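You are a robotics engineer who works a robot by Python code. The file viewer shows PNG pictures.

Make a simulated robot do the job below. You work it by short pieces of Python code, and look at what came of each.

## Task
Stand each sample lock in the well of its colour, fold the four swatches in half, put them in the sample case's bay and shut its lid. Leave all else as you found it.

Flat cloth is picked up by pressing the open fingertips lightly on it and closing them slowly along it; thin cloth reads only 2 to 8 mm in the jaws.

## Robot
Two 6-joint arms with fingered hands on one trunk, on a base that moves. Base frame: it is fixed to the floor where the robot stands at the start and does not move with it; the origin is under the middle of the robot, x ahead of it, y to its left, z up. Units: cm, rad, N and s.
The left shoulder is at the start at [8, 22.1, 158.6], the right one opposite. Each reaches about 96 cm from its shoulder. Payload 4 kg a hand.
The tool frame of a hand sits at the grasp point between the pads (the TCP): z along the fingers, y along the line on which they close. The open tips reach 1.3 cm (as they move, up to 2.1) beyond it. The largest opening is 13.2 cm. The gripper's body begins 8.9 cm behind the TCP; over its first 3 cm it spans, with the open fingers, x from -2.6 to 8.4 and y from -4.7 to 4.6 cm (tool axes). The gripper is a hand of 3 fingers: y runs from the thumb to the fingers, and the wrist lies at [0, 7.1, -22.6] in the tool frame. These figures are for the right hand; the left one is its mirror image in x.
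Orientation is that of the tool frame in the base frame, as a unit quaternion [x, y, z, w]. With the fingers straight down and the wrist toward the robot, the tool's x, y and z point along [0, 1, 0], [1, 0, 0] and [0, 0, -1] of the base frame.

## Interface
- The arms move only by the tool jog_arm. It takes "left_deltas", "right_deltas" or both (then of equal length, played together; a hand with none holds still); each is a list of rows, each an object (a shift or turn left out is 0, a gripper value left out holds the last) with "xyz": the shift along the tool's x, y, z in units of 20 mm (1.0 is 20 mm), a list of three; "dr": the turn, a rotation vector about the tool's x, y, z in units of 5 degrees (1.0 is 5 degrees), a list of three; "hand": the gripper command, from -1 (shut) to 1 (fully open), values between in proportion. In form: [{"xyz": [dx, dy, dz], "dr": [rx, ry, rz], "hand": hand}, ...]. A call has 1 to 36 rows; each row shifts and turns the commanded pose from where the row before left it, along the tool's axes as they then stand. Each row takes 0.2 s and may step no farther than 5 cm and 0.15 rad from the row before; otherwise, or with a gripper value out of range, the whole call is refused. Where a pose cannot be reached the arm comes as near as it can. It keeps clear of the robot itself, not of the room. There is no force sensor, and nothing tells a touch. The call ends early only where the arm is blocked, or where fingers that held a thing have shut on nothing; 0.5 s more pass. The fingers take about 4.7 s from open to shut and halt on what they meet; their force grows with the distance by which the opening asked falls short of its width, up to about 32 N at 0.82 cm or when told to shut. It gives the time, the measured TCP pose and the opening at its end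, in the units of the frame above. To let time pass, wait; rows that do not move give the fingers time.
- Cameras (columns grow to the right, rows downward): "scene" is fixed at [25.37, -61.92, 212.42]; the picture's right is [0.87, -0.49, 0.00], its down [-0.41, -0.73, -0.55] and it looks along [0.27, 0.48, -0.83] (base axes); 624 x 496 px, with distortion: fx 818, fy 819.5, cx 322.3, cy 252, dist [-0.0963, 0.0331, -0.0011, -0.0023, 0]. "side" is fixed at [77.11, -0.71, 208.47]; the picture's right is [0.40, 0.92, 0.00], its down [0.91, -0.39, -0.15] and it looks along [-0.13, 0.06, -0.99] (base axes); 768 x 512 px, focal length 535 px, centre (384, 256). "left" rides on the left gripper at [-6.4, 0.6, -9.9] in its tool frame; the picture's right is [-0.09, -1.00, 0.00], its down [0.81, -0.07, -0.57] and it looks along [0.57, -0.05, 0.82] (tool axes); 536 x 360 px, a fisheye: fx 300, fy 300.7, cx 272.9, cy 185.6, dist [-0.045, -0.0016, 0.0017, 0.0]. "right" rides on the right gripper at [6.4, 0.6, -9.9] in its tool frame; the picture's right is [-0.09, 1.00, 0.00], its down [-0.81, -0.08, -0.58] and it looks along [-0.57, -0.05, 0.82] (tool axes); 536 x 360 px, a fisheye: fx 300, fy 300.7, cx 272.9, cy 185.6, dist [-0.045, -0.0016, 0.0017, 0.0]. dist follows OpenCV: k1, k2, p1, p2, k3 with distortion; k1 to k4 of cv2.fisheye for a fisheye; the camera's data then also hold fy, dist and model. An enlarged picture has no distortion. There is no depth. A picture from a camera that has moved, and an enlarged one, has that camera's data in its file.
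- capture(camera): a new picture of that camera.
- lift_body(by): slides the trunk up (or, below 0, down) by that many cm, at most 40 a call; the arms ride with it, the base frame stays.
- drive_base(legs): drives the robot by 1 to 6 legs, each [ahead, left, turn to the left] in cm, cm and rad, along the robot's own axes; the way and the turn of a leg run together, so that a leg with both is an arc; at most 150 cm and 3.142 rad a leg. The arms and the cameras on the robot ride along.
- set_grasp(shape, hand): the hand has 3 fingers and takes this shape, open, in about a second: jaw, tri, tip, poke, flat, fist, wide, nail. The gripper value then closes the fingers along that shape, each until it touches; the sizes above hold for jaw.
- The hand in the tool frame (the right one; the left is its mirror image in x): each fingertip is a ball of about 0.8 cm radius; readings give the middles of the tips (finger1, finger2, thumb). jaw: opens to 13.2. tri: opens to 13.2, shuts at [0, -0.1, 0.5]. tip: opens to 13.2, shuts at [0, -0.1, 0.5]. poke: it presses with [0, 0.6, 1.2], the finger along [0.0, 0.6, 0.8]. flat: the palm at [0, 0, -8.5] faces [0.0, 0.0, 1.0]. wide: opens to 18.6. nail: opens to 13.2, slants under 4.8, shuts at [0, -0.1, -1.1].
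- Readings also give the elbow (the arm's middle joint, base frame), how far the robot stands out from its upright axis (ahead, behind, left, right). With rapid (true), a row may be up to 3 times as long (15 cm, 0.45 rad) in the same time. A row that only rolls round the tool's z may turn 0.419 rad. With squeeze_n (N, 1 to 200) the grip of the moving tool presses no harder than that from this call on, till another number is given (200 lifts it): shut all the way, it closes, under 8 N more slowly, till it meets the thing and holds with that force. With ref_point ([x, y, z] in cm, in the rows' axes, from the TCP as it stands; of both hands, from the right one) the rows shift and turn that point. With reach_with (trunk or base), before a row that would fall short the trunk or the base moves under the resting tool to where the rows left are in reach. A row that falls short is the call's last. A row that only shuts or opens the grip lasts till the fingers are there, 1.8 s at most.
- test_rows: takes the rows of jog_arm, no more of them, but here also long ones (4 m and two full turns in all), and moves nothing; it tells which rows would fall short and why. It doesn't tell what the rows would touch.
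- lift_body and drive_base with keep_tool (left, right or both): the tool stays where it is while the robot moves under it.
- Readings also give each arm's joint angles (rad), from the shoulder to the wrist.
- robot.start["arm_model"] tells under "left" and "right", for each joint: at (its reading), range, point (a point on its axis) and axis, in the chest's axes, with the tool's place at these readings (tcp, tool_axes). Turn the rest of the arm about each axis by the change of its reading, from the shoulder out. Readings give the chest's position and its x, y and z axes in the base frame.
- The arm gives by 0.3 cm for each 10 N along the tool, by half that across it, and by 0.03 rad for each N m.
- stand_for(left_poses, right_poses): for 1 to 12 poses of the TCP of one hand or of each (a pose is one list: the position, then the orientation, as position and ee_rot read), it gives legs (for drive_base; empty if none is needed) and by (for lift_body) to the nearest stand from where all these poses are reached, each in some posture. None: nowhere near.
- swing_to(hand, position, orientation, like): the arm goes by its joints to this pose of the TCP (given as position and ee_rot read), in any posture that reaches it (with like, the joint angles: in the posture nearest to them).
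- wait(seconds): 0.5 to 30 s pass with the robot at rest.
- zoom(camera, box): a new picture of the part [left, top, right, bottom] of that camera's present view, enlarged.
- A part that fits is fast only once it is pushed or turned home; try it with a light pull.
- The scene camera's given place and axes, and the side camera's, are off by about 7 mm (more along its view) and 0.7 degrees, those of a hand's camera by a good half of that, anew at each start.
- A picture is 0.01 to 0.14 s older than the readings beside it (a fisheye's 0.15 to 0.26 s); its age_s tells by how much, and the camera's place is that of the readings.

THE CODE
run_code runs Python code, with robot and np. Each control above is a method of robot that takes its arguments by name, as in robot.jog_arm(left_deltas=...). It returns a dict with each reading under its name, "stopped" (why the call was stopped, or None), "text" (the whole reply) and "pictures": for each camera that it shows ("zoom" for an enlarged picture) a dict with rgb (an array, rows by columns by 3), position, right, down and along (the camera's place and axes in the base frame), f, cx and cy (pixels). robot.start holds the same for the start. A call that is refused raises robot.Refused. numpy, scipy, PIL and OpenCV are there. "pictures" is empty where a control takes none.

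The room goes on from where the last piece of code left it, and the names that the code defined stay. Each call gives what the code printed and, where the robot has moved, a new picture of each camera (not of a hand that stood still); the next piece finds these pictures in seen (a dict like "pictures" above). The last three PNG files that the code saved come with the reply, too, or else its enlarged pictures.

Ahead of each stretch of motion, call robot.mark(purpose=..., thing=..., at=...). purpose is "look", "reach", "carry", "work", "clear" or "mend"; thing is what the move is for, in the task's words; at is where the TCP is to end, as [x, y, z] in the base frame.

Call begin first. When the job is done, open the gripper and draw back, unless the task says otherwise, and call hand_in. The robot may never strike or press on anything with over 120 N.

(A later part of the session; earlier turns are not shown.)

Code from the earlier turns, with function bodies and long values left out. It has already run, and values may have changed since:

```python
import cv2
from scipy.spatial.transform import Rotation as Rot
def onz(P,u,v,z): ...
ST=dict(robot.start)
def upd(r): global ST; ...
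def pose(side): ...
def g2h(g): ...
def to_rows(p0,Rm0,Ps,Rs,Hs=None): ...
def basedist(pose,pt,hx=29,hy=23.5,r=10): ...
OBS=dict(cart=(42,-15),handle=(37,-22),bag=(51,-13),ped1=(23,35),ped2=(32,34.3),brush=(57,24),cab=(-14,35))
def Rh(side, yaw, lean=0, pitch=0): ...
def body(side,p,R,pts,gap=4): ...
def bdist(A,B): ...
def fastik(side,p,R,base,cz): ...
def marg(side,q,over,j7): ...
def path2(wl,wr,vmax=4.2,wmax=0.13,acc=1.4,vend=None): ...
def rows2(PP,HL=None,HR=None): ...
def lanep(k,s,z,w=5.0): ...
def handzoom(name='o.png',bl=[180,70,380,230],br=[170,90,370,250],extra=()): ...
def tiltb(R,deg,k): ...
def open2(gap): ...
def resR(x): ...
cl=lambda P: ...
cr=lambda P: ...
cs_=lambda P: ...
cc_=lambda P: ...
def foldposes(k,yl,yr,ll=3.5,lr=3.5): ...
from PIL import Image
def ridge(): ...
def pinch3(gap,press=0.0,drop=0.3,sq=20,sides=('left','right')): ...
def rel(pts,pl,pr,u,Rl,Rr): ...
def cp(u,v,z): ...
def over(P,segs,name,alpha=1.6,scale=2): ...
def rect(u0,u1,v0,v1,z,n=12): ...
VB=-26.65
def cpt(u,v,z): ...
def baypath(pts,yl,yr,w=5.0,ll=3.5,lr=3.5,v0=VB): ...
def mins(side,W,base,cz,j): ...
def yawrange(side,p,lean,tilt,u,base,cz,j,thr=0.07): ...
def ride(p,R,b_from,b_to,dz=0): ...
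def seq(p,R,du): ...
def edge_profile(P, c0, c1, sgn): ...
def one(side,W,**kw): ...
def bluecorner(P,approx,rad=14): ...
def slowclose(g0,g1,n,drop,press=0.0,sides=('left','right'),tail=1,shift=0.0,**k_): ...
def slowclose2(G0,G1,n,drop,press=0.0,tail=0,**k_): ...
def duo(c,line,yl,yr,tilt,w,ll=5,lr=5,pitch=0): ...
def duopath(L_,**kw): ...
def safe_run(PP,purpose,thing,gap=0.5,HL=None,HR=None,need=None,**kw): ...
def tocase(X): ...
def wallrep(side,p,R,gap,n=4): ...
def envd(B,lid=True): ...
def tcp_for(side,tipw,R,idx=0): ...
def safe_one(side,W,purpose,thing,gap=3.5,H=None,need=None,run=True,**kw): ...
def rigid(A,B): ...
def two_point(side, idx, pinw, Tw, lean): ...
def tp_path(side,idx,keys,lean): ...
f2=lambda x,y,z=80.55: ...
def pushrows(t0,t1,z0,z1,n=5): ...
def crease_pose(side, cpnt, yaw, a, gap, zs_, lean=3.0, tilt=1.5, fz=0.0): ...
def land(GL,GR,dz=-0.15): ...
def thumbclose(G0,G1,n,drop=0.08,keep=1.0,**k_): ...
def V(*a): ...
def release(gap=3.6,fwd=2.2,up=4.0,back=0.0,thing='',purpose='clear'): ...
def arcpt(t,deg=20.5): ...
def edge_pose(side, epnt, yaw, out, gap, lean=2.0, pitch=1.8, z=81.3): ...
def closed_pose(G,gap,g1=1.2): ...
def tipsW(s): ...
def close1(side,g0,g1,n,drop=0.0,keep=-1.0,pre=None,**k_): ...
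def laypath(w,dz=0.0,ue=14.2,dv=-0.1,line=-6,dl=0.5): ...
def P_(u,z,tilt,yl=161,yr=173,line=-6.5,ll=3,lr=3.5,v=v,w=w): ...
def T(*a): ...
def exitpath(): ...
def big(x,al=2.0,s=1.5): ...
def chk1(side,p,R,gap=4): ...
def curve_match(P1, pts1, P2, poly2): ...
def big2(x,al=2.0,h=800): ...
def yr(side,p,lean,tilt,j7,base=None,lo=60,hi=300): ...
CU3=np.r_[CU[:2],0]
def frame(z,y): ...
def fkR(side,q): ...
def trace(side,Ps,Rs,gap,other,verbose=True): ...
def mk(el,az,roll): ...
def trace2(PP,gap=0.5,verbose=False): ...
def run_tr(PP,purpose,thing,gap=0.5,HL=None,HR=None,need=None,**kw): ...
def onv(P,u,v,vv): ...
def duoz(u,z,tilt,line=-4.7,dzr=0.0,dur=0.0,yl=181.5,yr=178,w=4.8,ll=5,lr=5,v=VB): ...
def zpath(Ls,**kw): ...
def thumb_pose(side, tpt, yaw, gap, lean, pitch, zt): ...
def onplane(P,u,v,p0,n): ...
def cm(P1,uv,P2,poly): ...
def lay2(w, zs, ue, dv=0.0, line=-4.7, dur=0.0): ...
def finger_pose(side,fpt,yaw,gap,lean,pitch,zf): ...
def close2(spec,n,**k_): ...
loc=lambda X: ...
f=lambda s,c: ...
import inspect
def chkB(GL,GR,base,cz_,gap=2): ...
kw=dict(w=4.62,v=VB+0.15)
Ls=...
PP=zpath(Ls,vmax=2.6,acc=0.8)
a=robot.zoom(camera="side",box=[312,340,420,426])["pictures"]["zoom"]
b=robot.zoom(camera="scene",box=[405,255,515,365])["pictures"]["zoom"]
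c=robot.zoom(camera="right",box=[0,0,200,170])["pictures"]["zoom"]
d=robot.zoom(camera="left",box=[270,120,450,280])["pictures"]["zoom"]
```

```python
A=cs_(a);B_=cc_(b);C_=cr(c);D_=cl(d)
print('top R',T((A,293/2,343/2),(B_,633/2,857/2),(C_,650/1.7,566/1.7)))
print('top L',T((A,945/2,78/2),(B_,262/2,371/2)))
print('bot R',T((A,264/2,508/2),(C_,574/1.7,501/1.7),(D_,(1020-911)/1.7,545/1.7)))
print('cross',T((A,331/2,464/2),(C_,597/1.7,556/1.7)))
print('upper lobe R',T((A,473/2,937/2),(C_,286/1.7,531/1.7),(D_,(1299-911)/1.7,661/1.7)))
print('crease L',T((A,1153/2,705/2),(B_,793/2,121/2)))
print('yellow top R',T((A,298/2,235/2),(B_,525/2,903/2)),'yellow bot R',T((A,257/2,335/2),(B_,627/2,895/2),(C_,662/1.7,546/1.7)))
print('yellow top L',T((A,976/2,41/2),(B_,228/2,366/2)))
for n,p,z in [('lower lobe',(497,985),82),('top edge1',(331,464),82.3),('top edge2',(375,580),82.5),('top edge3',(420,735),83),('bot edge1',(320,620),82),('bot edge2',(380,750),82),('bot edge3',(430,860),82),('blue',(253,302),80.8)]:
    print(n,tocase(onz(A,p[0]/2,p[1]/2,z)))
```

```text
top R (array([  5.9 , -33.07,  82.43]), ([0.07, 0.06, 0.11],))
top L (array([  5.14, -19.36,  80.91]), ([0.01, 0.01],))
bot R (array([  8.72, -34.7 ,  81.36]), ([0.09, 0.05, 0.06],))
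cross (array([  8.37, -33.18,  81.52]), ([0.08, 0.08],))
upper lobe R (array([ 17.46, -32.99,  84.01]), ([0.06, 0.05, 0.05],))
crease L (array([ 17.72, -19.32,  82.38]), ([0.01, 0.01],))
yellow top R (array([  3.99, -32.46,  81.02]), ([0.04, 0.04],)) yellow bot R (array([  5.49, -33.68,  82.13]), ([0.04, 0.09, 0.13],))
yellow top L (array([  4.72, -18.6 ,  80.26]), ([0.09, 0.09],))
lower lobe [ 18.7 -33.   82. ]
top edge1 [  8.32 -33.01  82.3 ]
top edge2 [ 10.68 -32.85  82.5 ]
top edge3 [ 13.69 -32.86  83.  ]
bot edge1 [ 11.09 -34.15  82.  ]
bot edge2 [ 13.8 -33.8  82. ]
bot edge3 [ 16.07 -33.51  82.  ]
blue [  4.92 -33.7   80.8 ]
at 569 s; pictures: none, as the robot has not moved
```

```python
def pin_pose(u,v,z,yaw=168,tilt=-14,gap=3.6,lean=0):
    R=tiltb(Rh('right',yaw,lean),tilt,CU3);return cpt(u,v,z)-R@np.array([0,-(gap/2+0.92),0.39]),R
def str_pose(u,v,z,yaw=184,tilt=22,gap=1.3,lean=6):
    R=tiltb(Rh('left',yaw,lean),tilt,CU3);return cpt(u,v,z)-R@np.array([0,gap/2+0.78,0.52]),R
bs=ST['robot x, y, heading'];cz=ST['chest position'][2]
def rep(GL,GR,gl=1.3,gr=3.6):
    Bs=[];o=[]
    for side,(p,R),g in (('left',GL,gl),('right',GR,gr)):
        q,ov,pts=fastik(side,p,R,bs,cz);B=body(side,p,R,pts,g);Bs.append(B);e=envd(B);e.pop('table');k=min(e,key=e.get)
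        o.append((side,round(float(marg(side,q,ov,-1)),2),k,round(float(e[k]),2)))
    return o,round(float(bdist(*Bs)),2)
for yaw in (160,165,170):
  for tilt in (-10,-15):
    for lean in (0,-3):
      print(yaw,tilt,lean,rep(str_pose(10.7,-24.5,82.1),pin_pose(9.7,-33.9,81.45,yaw,tilt,3.6,lean)),rep(str_pose(13,-24.9,82.1),pin_pose(9.7,-33.9,81.45,yaw,tilt,3.6,lean)))
```

```text
160 -10 0 ([('left', 0.31, 'walls', 0.84), ('right', 0.09, 'walls', 0.34)], 1.5) ([('left', 0.33, 'walls', 0.84), ('right', 0.09, 'walls', 0.34)], -0.11)
160 -10 -3 ([('left', 0.31, 'walls', 0.84), ('right', 0.04, 'walls', 0.59)], 0.92) ([('left', 0.33, 'walls', 0.84), ('right', 0.04, 'walls', 0.59)], -0.81)
160 -15 0 ([('left', 0.31, 'walls', 0.84), ('right', -0.03, 'walls', 0.34)], 2.41) ([('left', 0.33, 'walls', 0.84), ('right', -0.03, 'walls', 0.34)], 0.94)
160 -15 -3 ([('left', 0.31, 'walls', 0.84), ('right', -0.08, 'walls', 0.59)], 1.92) ([('left', 0.33, 'walls', 0.84), ('right', -0.08, 'walls', 0.59)], 0.54)
165 -10 0 ([('left', 0.31, 'walls', 0.84), ('right', 0.12, 'walls', 0.55)], 1.82) ([('left', 0.33, 'walls', 0.84), ('right', 0.12, 'walls', 0.55)], 0.44)
165 -10 -3 ([('left', 0.31, 'walls', 0.84), ('right', 0.08, 'walls', 0.81)], 1.27) ([('left', 0.33, 'walls', 0.84), ('right', 0.08, 'walls', 0.81)], -0.38)
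165 -15 0 ([('left', 0.31, 'walls', 0.84), ('right', -0.0, 'walls', 0.55)], 2.62) ([('left', 0.33, 'walls', 0.84), ('right', -0.0, 'walls', 0.55)], 0.91)
165 -15 -3 ([('left', 0.31, 'walls', 0.84), ('right', -0.04, 'walls', 0.81)], 2.26) ([('left', 0.33, 'walls', 0.84), ('right', -0.04, 'walls', 0.81)], 0.41)
170 -10 0 ([('left', 0.31, 'walls', 0.84), ('right', 0.15, 'walls', 0.5)], 1.8) ([('left', 0.33, 'walls', 0.84), ('right', 0.15, 'walls', 0.5)], 0.68)
170 -10 -3 ([('left', 0.31, 'walls', 0.84), ('right', 0.11, 'walls', 0.65)], 1.28) ([('left', 0.33, 'walls', 0.84), ('right', 0.11, 'walls', 0.65)], 0.03)
170 -15 0 ([('left', 0.31, 'walls', 0.84), ('right', 0.02, 'walls', 0.5)], 2.52) ([('left', 0.33, 'walls', 0.84), ('right', 0.02, 'walls', 0.5)], 0.94)
170 -15 -3 ([('left', 0.31, 'walls', 0.84), ('right', -0.01, 'walls', 0.65)], 2.07) ([('left', 0.33, 'walls', 0.84), ('right', -0.01, 'walls', 0.65)], 0.36)
at 569 s; pictures: none, as the robot has not moved
```

```python
for v in (-24.8,-25.3):
  for tl in (24,27):
    print(v,tl,rep(str_pose(10.7,v,82.1,182,tl,1.3,5),pin_pose(9.7,-33.9,81.45,170,-12,4.2),gr=4.2),rep(str_pose(13,v-.3,82.1,186,tl,1.3,5),pin_pose(9.7,-33.9,81.45,170,-12,4.2),gr=4.2))
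WL=[str_pose(3,-21.5,93.2,190,16,1.3,8),str_pose(8.5,-24,89,184,24,1.3,6),str_pose(10.5,-24.8,85.3,182,26,1.3,5),str_pose(10.7,-24.8,83.8,182,26,1.3,5)]
WR=[pin_pose(6,-32.3,93.2,178,-3,4.2,2),pin_pose(9.7,-33.4,89,172,-10,4.2,0),pin_pose(9.7,-33.85,85,170,-12,4.2),pin_pose(9.7,-33.9,83,170,-12,4.2)]
PP=path2(WL,WR,vmax=2.6,acc=0.8,vend=0.45)
for i in range(len(PP[0][0])): print(tocase(PP[0][0][i]),tocase(PP[1][0][i]),rep((PP[0][0][i],PP[0][1][i]),(PP[1][0][i],PP[1][1][i]),1.8,4.2))
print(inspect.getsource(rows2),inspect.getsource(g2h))
```

```text
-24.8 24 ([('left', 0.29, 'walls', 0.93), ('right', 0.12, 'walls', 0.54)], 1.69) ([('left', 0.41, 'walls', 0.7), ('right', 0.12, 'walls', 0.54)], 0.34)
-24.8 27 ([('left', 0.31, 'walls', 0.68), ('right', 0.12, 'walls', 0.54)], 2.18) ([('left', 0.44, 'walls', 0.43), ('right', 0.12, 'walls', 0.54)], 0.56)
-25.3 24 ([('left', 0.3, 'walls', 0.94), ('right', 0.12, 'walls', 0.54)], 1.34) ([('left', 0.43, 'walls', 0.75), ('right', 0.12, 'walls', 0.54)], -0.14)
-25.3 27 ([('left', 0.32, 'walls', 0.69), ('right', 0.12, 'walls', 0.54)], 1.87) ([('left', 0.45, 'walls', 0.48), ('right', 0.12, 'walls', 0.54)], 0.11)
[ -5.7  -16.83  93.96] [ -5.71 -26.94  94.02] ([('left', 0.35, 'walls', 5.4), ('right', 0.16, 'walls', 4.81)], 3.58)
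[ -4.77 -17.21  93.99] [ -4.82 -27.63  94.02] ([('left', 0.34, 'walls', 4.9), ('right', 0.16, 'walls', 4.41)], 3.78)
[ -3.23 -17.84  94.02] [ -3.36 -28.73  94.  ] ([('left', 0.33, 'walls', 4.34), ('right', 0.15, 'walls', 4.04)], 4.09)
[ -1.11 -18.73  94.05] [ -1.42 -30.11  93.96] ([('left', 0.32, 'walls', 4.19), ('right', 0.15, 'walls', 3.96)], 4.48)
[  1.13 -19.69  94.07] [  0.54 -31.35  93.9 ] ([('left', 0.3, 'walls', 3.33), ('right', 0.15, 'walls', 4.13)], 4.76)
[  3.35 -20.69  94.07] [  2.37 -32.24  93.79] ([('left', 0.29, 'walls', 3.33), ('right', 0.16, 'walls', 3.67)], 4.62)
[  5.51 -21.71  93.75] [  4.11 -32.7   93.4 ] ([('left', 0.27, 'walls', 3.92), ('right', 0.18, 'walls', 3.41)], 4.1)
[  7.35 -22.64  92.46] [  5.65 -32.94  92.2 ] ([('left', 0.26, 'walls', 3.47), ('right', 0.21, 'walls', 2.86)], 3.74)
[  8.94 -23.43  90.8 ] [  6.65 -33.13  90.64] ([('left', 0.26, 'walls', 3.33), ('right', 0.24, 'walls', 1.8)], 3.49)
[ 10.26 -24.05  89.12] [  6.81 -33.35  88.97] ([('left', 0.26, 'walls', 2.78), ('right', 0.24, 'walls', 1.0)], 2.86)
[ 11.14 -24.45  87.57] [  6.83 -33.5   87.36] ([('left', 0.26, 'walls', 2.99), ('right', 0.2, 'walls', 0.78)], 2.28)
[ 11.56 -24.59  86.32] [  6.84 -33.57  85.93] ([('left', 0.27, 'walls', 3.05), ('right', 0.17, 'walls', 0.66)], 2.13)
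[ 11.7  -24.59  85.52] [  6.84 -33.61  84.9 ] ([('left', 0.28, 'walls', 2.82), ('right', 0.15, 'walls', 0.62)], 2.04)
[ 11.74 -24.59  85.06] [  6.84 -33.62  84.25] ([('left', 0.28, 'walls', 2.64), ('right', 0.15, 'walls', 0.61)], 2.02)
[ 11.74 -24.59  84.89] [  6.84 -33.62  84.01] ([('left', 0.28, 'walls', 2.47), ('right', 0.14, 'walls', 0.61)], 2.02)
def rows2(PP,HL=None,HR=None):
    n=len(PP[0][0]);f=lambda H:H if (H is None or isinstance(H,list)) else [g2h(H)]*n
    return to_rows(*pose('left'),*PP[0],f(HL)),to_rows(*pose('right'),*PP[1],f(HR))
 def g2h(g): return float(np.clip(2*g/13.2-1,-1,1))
at 569 s; pictures: none, as the robot has not moved
```

```python
r=run_tr(PP,'mend','purple swatch',3.0,HL=1.3,HR=4.2,need=dict(env=0.3))
print([tocase(t) for t in tipsW('left')],[tocase(t) for t in tipsW('right')])
L=handzoom('o.png',bl=[150,50,410,270],br=[120,60,380,280],extra=[('side',[312,340,420,426])])
```

```text
{'mL': 0.26, 'mR': 0.14, 'arms': 2.02, 'env': 0.56, 'dmax': 11.68, 'n': 15.0}
left [85.77 -7.31 84.84] err [ 0.03  0.07 -0.05] ang 0.006 gap 1.29 [[-1.2, 1.4, 0.49], [1.22, 1.36, 0.55], [0.05, -1.51, 0.41]]
right [ 80.04 -15.93  83.95] err [-0.07  0.05 -0.06] ang 0.004 gap 4.05 [[1.22, 2.9, 0.47], [-1.18, 2.9, 0.5], [-0.01, -3.06, 0.35]]
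rows 15 t 573.0 stopped None
[array([ 10.65, -23.54,  83.64]), array([ 10.88, -25.93,  83.93]), array([ 13.3 , -24.42,  85.13])] [array([  3.74, -34.54,  84.11]), array([  3.94, -32.14,  84.04]), array([  9.68, -33.84,  82.98])]
at 573 s; pictures: scene, right, left, side, o.png
```

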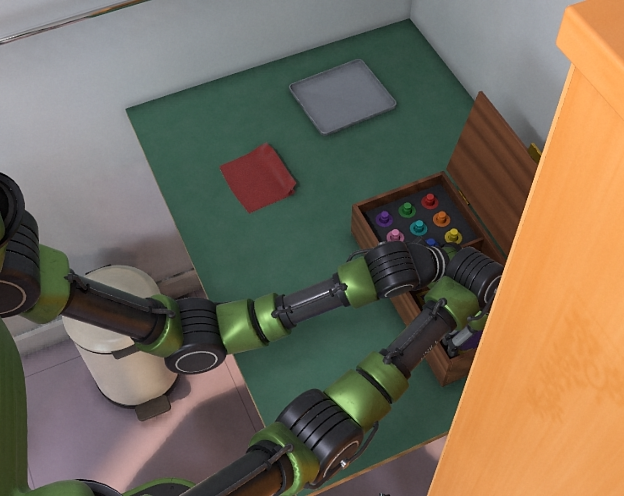

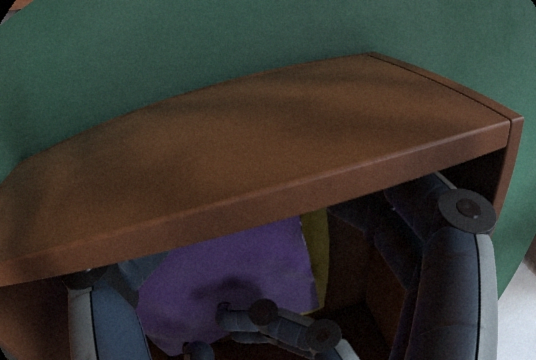

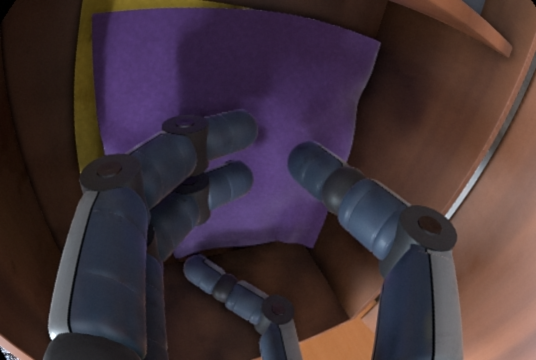

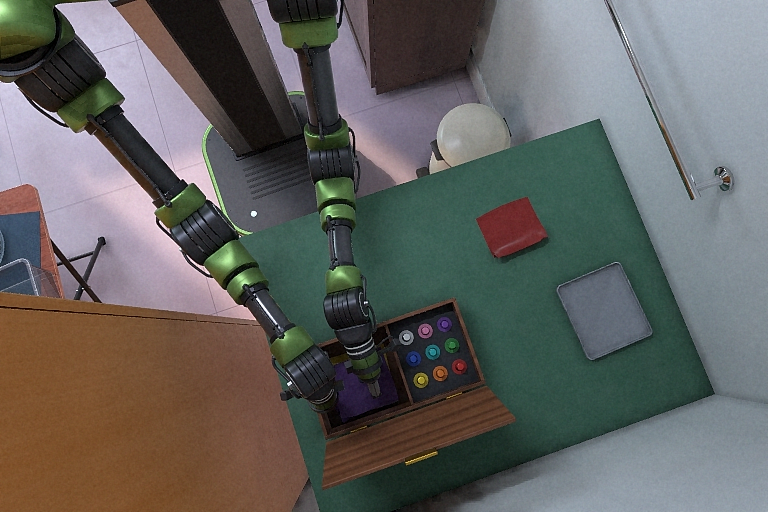

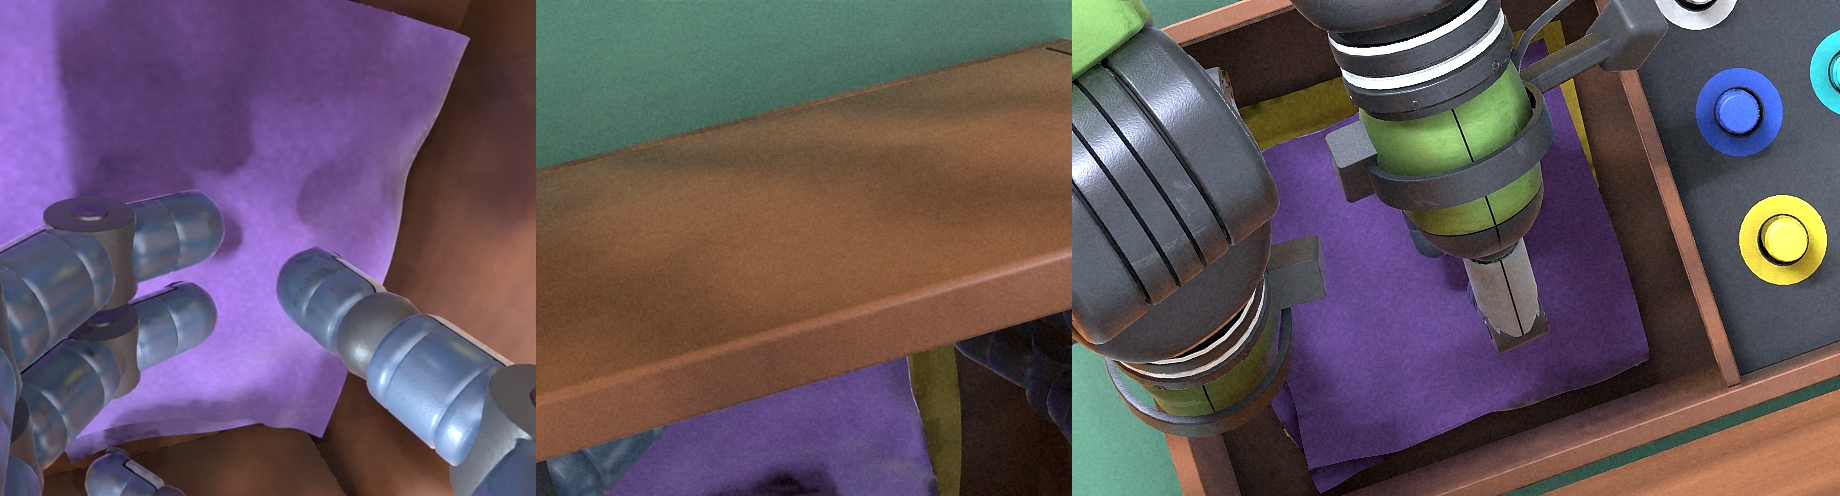

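```python
GL=str_pose(10.7,-25.0,82.25,175,26,1.3,2.5);GR=pin_pose(9.7,-34.0,81.4,170,-12,4.2)
print(rep(GL,GR,gr=4.2),rep(str_pose(13,-25.3,82.2,178,26,1.3,2.5),GR,gr=4.2))
PP=path2([GL],[GR],acc=0.6,vend=0.25,vmax=1.0)
r=run_tr(PP,'mend','purple swatch',3.0,need=dict(env=0.1))
print([tocase(t) for t in tipsW('left')],[tocase(t) for t in tipsW('right')])
a=robot.zoom(camera="left",box=[60,0,420,340])["pictures"]["zoom"];b=robot.zoom(camera="side",box=[312,340,420,426])["pictures"]["zoom"]
Image.fromarray(np.hstack([big(a,2.0,1.5),big(b,2,1.5)])).save('a.png')
```

```text
([('left', 0.14, 'walls', 1.67), ('right', 0.12, 'walls', 0.44)], 1.61) ([('left', 0.24, 'walls', 1.49), ('right', 0.12, 'walls', 0.44)], -0.29)
{'mL': 0.14, 'mR': 0.12, 'arms': 1.61, 'env': 0.42, 'dmax': 10.34, 'n': 5.0}
left [85.66 -7.73 83.41] err [-0.06  0.05  0.07] ang 0.007 gap 1.29 [[-1.2, 1.4, 0.49], [1.22, 1.36, 0.55], [0.05, -1.51, 0.41]]
right [ 80.21 -16.07  82.62] err [0.11 0.01 0.21] ang 0.006 gap 4.07 [[1.22, 2.9, 0.47], [-1.18, 2.9, 0.5], [0.04, -2.92, 0.46]]
rows 5 t 574.5 stopped None
[array([ 10.67, -23.75,  82.32]), array([ 10.69, -26.18,  82.36]), array([ 13.22, -25.02,  83.71])] [array([  3.92, -34.67,  82.77]), array([  4.12, -32.27,  82.7 ]), array([  9.7 , -34.  ,  81.58])]
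at 574 s; pictures: scene, right, left, side, a.png
```

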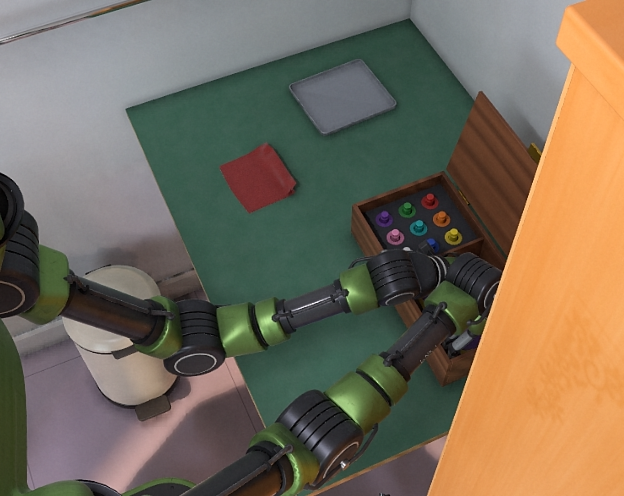

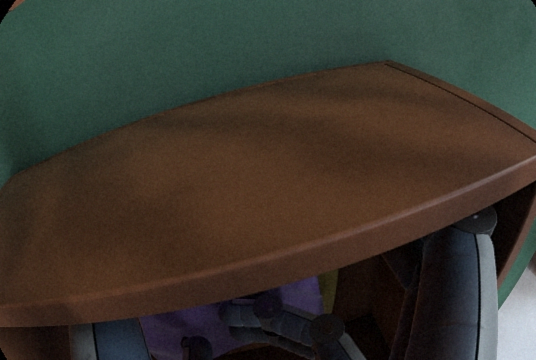

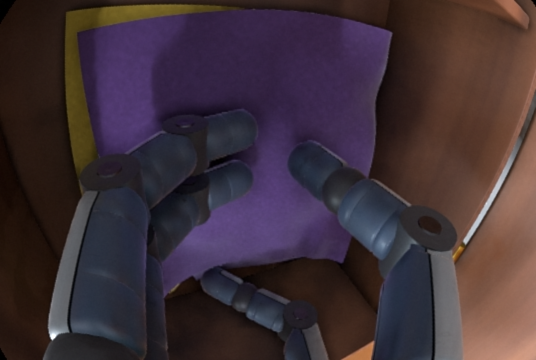

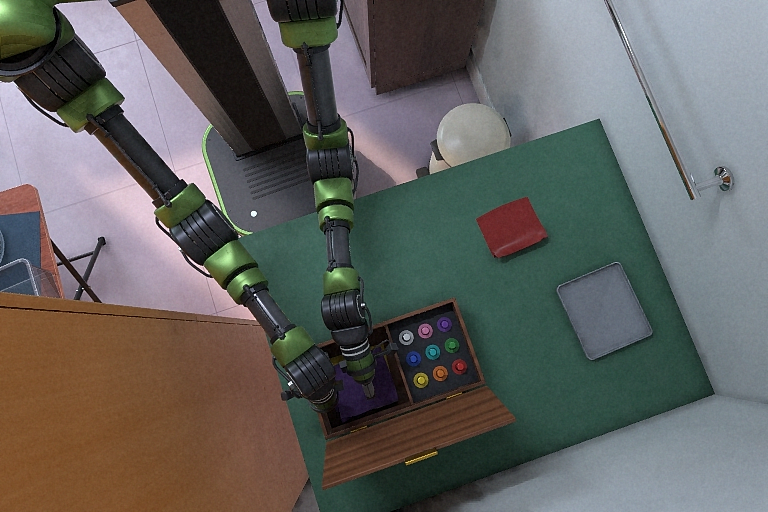

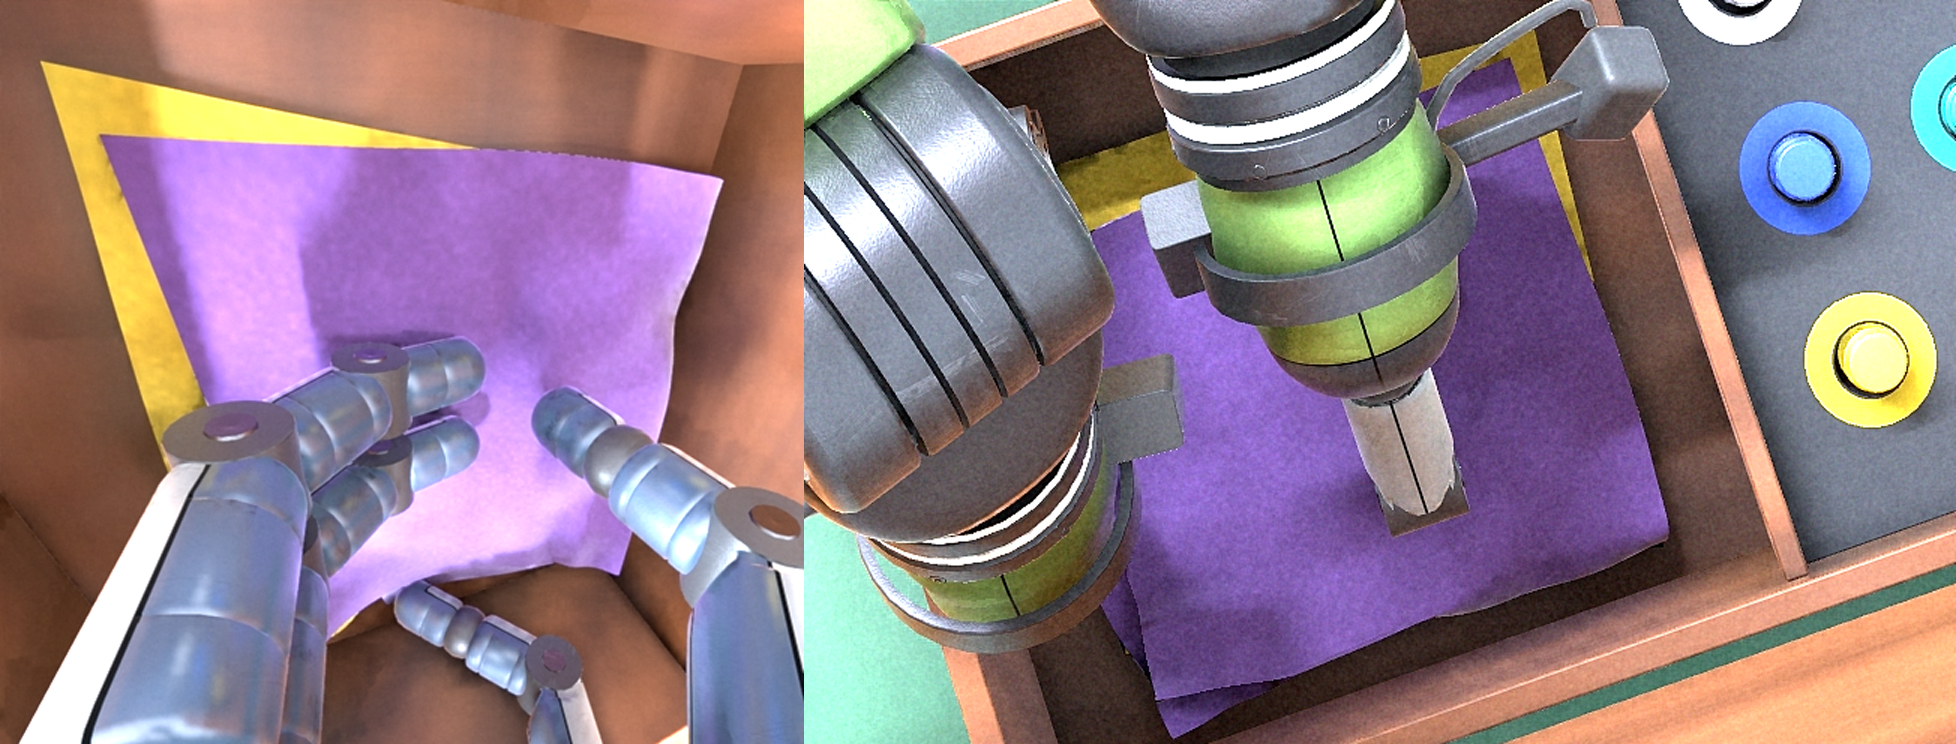

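```python
GL1=str_pose(11.9,-25.15,82.17,176.5,28,1.3,3.0);GL2=str_pose(13,-25.3,82.17,178,30,1.3,3.5)
print(rep(GL1,GR,gr=4.2),rep(GL2,GR,gr=4.2))
def oneL(side,W,**kw):
    other='right' if side=='left' else 'left'
    PP=path2(W,[pose('right')]*len(W),**kw) if side=='left' else path2([pose('left')]*len(W),W,**kw)
    Ps,Rs=PP[0 if side=='left' else 1];return Ps,Rs
def go1(side,W,H=None,frm=None,**kw):
    Ps,Rs=oneL(side,W,**kw);p0,R0=frm if frm is not None else pose(side)
    rows=to_rows(p0,R0,Ps,Rs,None if H is None else (H if isinstance(H,list) else [g2h(H)]*len(Ps)))
    r=upd(robot.jog_arm(**{side+'_deltas':rows}));p,R=pose(side)
    print(side,p,'err',p-Ps[-1],'ang %.3f'%Rot.from_matrix(R@Rs[-1].T).magnitude(),'gap',ST[side+'_finger_gap'],'rows',len(rows),'t',ST['clock'],r['stopped']);return r
```

```text
([('left', 0.2, 'walls', 1.3), ('right', 0.12, 'walls', 0.44)], 0.97) ([('left', 0.26, 'walls', 0.98), ('right', 0.12, 'walls', 0.44)], 0.47)
at 574 s; pictures: none, as the robot has not moved
```

```python
robot.mark(purpose='mend',thing='purple swatch',at=[float(x) for x in GL2[0]])
r=go1('left',[GL1],acc=0.3,vend=0.3,vmax=0.4)
print([tocase(t) for t in tipsW('left')],[tocase(t) for t in tipsW('right')])
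a=robot.zoom(camera="left",box=[60,0,420,340])["pictures"]["zoom"];b=robot.zoom(camera="side",box=[312,340,420,426])["pictures"]["zoom"]
Image.fromarray(np.hstack([big(a,2.0,1.5),big(b,2,1.5)])).save('a.png')
```

```text
left [86.88 -8.   83.29] err [ 0.01 -0.02 -0.01] ang 0.007 gap 1.29 rows 5 t 576.1 None
[array([ 11.92, -23.97,  82.14]), array([ 11.97, -26.38,  82.24]), array([ 14.46, -25.15,  83.63])] [array([  3.88, -34.66,  82.79]), array([  4.08, -32.26,  82.72]), array([  9.79, -33.94,  81.68])]
at 576 s; pictures: scene, left, side, a.png
```

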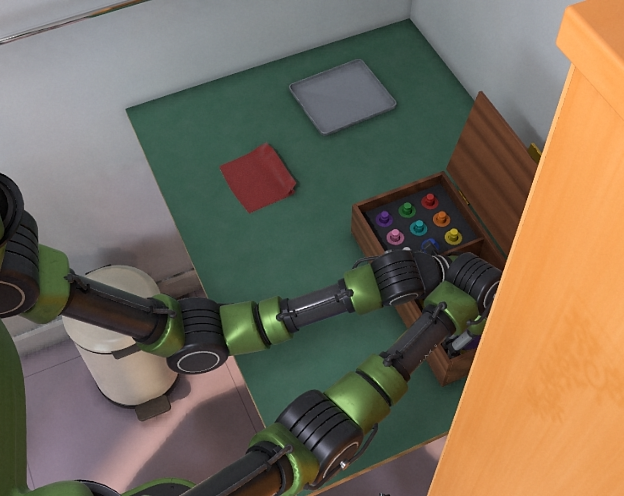

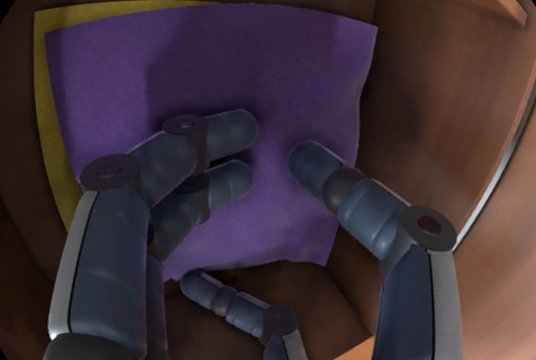

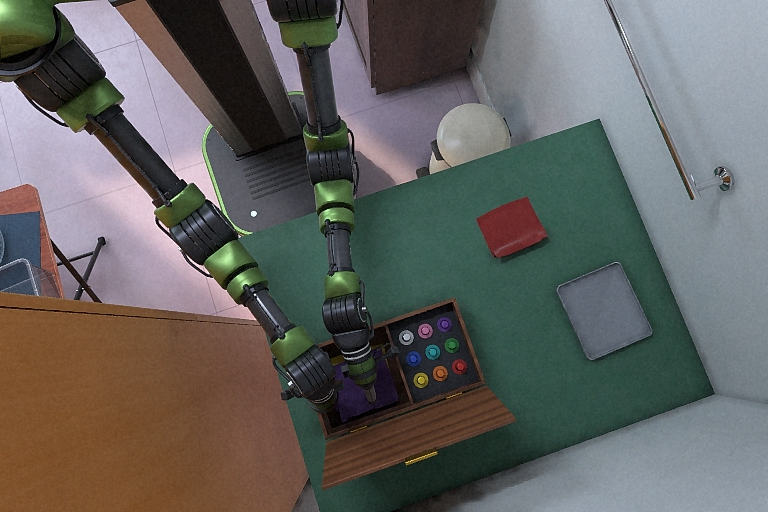

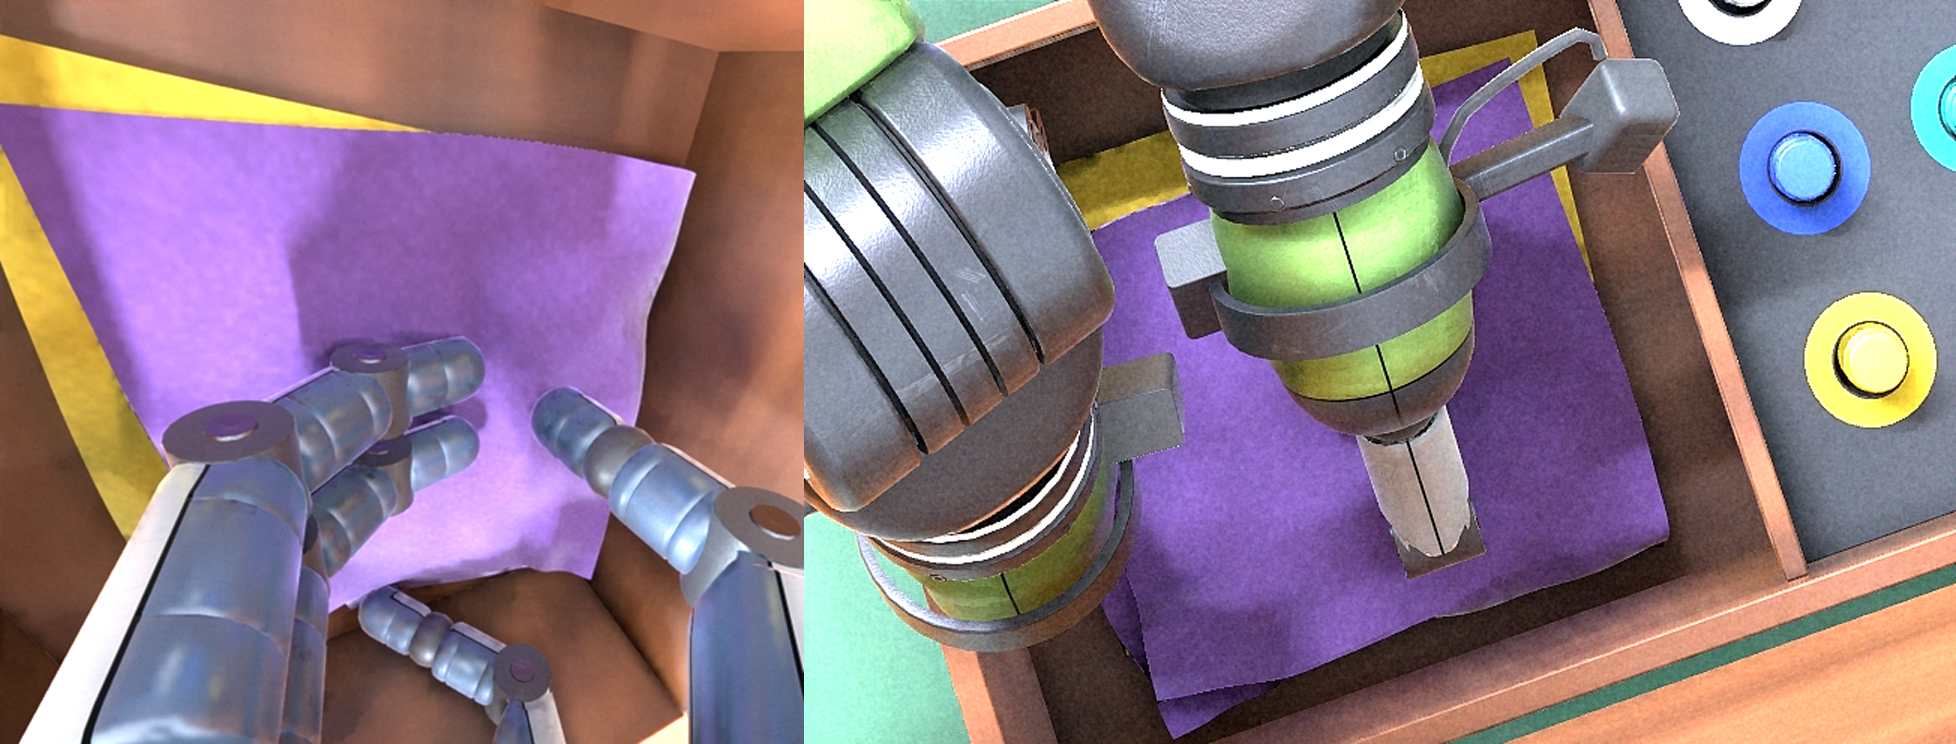

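```python
GL=str_pose(11.0,-25.0,81.75,175,26,1.3,2.5)
pR,RR=pose('right')
PP=path2([str_pose(11.15,-25.0,82.1,175,26,1.3,2.5),GL],[(pR+[0,0,-0.05],RR),(pR+[0,0,-0.1],RR)],acc=0.4,vend=0.2,vmax=0.6)
r=run_tr(PP,'mend','purple swatch',3.0,need=dict(env=0.1,arms=0.3))
print([tocase(t) for t in tipsW('left')],[tocase(t) for t in tipsW('right')])
a=robot.zoom(camera="left",box=[60,0,420,340])["pictures"]["zoom"];b=robot.zoom(camera="side",box=[312,340,420,426])["pictures"]["zoom"]
Image.fromarray(np.hstack([big(a,2.0,1.5),big(b,2,1.5)])).save('a.png')
```

```text
{'mL': 0.14, 'mR': 0.12, 'arms': 0.96, 'env': 0.43, 'dmax': 10.45, 'n': 5.0}
left [86.04 -7.81 82.88] err [ 0.02 -0.01  0.04] ang 0.008 gap 1.28 [[-1.2, 1.4, 0.49], [1.19, 1.45, 0.49], [0.05, -1.51, 0.41]]
right [ 80.23 -16.04  82.65] err [0.06 0.02 0.11] ang 0.003 gap 4.13 [[1.22, 2.9, 0.47], [-1.18, 2.9, 0.5], [-0.02, -3.02, 0.35]]
rows 5 t 577.7 stopped None
[array([ 11.07, -23.81,  81.77]), array([ 10.97, -26.2 ,  81.85]), array([ 13.61, -25.06,  83.19])] [array([  3.93, -34.63,  82.79]), array([  4.14, -32.24,  82.72]), array([  9.84, -33.91,  81.7 ])]
at 578 s; pictures: scene, left, side, a.png
```

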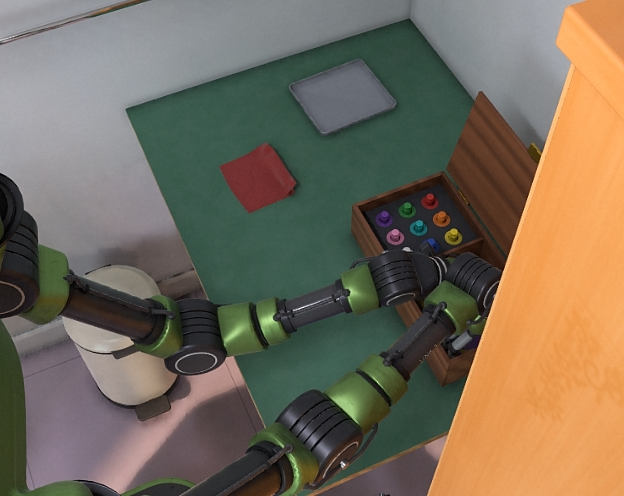

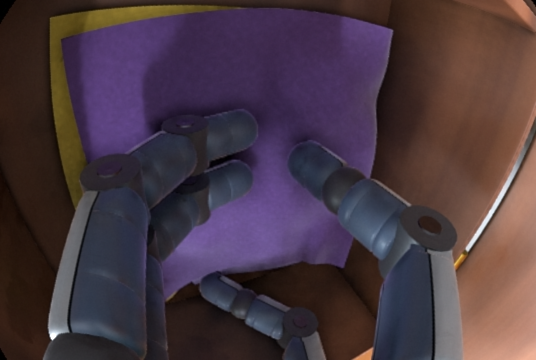

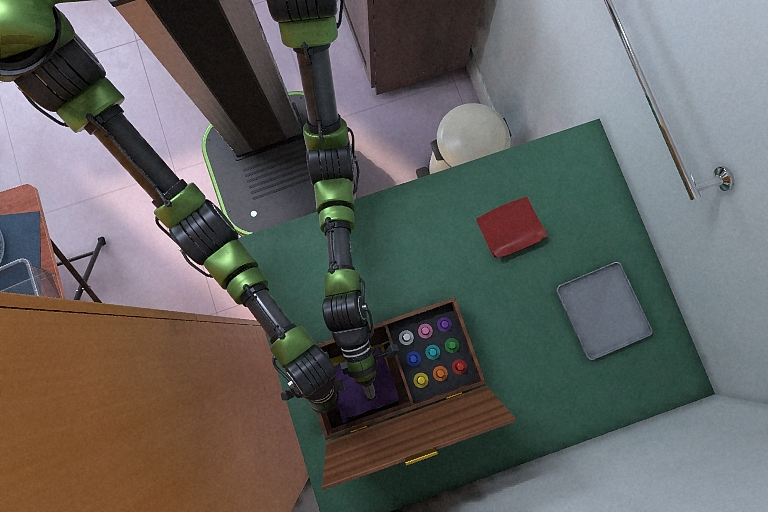

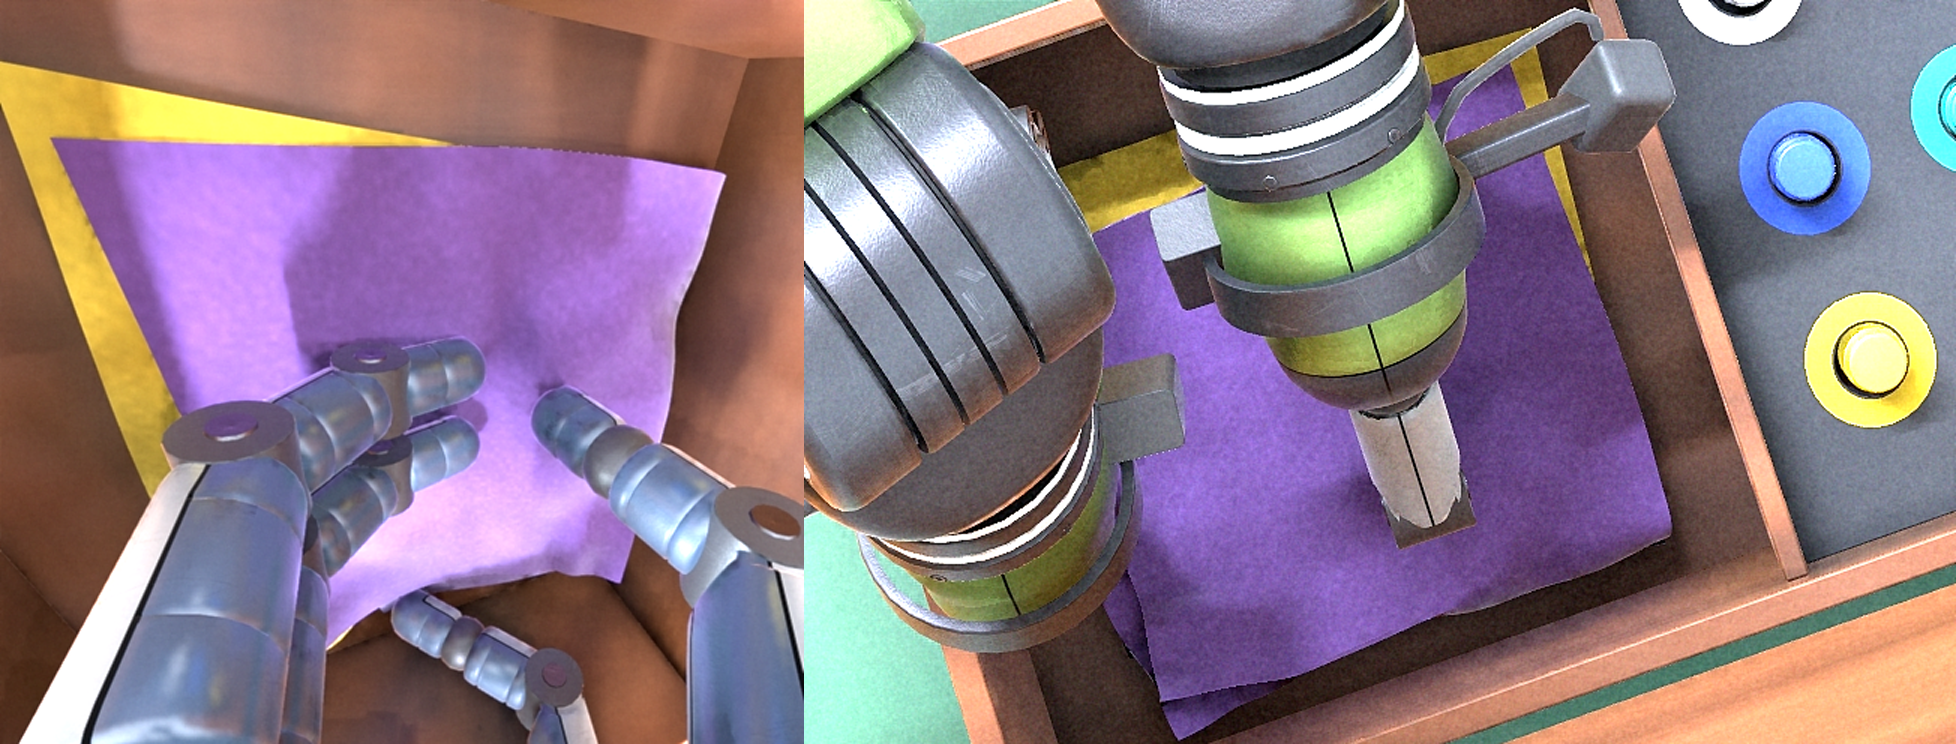

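```python
GL1=str_pose(12.1,-25.15,81.66,176.5,27,1.3,2.5)
r=go1('left',[str_pose(11.15,-25.02,81.68,175.2,26,1.3,2.5),GL1],acc=0.25,vend=0.3,vmax=0.35)
print([tocase(t) for t in tipsW('left')],[tocase(t) for t in tipsW('right')],ST['left_fingertips'])
a=robot.zoom(camera="left",box=[30,0,420,340])["pictures"]["zoom"];b=robot.zoom(camera="side",box=[312,340,420,426])["pictures"]["zoom"]
Image.fromarray(np.hstack([big(a,2.0,1.5),big(b,2,1.5)])).save('a.png')
```

```text
left [87.07 -8.01 82.85] err [-0.02 -0.01  0.08] ang 0.009 gap 1.37 rows 5 t 579.2 None
[array([ 12.04, -23.93,  81.61]), array([ 12.01, -26.37,  81.71]), array([ 14.65, -25.15,  83.16])] [array([  3.92, -34.62,  82.76]), array([  4.13, -32.23,  82.69]), array([  9.93, -33.93,  81.63])] [[-1.22, 1.5, 0.57], [1.22, 1.52, 0.57], [0.05, -1.51, 0.41]]
at 579 s; pictures: scene, left, side, a.png
```

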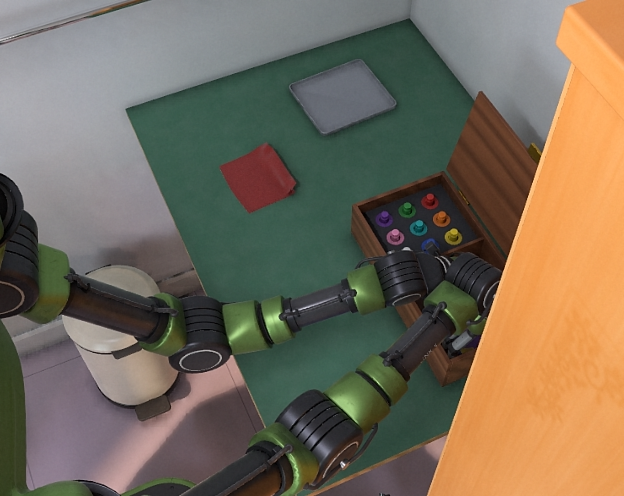

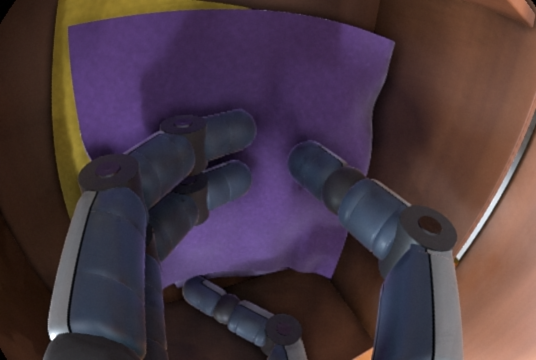

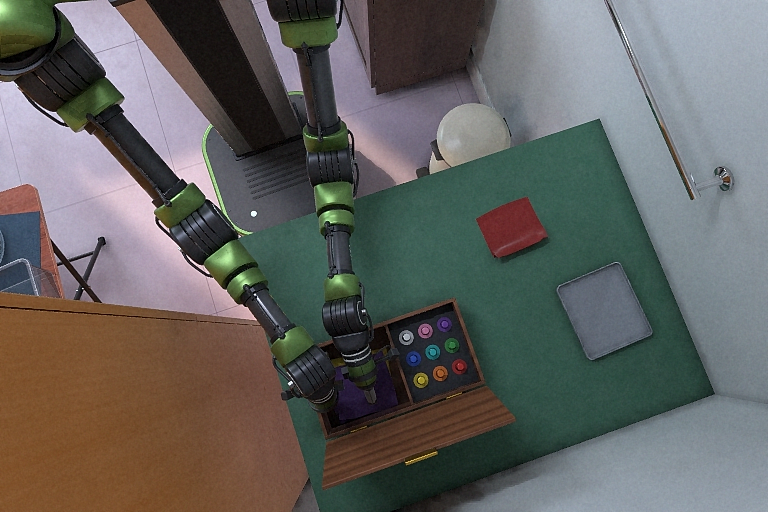

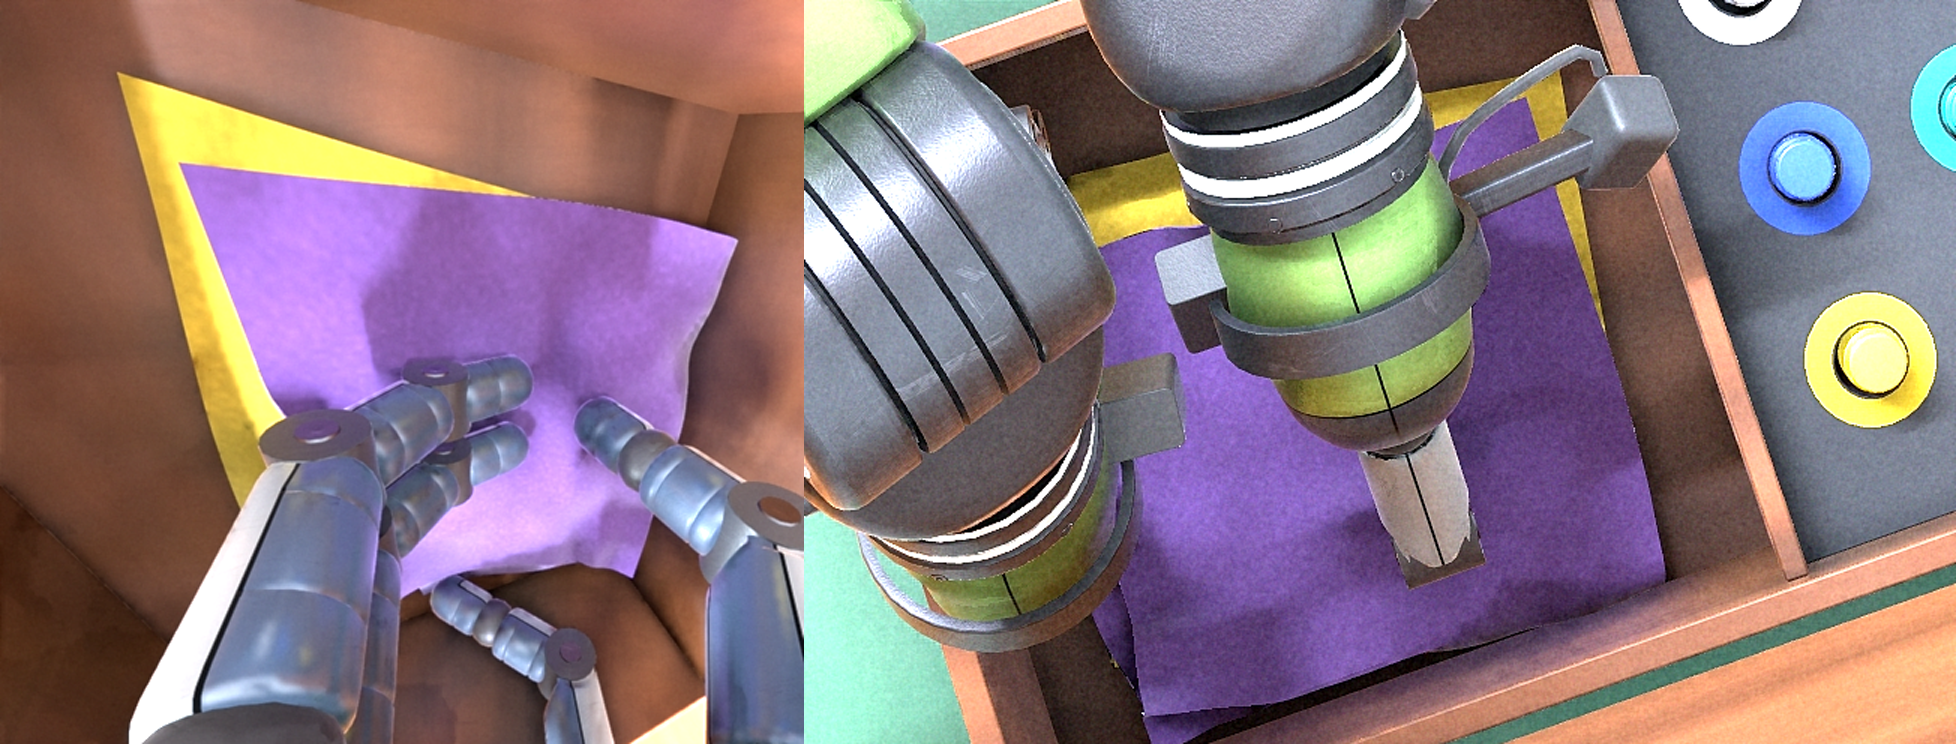

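```python
a=robot.zoom(camera="left",box=[270,10,450,320])["pictures"]["zoom"];b=robot.zoom(camera="side",box=[330,380,408,428])["pictures"]["zoom"]
c=robot.zoom(camera="left",box=[150,230,350,350])["pictures"]["zoom"];d=robot.zoom(camera="scene",box=[420,260,510,350])["pictures"]["zoom"]
Image.fromarray(np.hstack([cv2.resize(cv2.convertScaleAbs(x['rgb'],alpha=2.0),None,fx=1.8,fy=1.8) for x in (a,c)])).save('a.png');Image.fromarray(cv2.resize(cv2.convertScaleAbs(b['rgb'],alpha=2.4),None,fx=2,fy=2)).save('b.png')
Image.fromarray(big(d,2,1.6)).save('c.png')
```

```text
at 579 s; pictures: a.png, b.png, c.png
```

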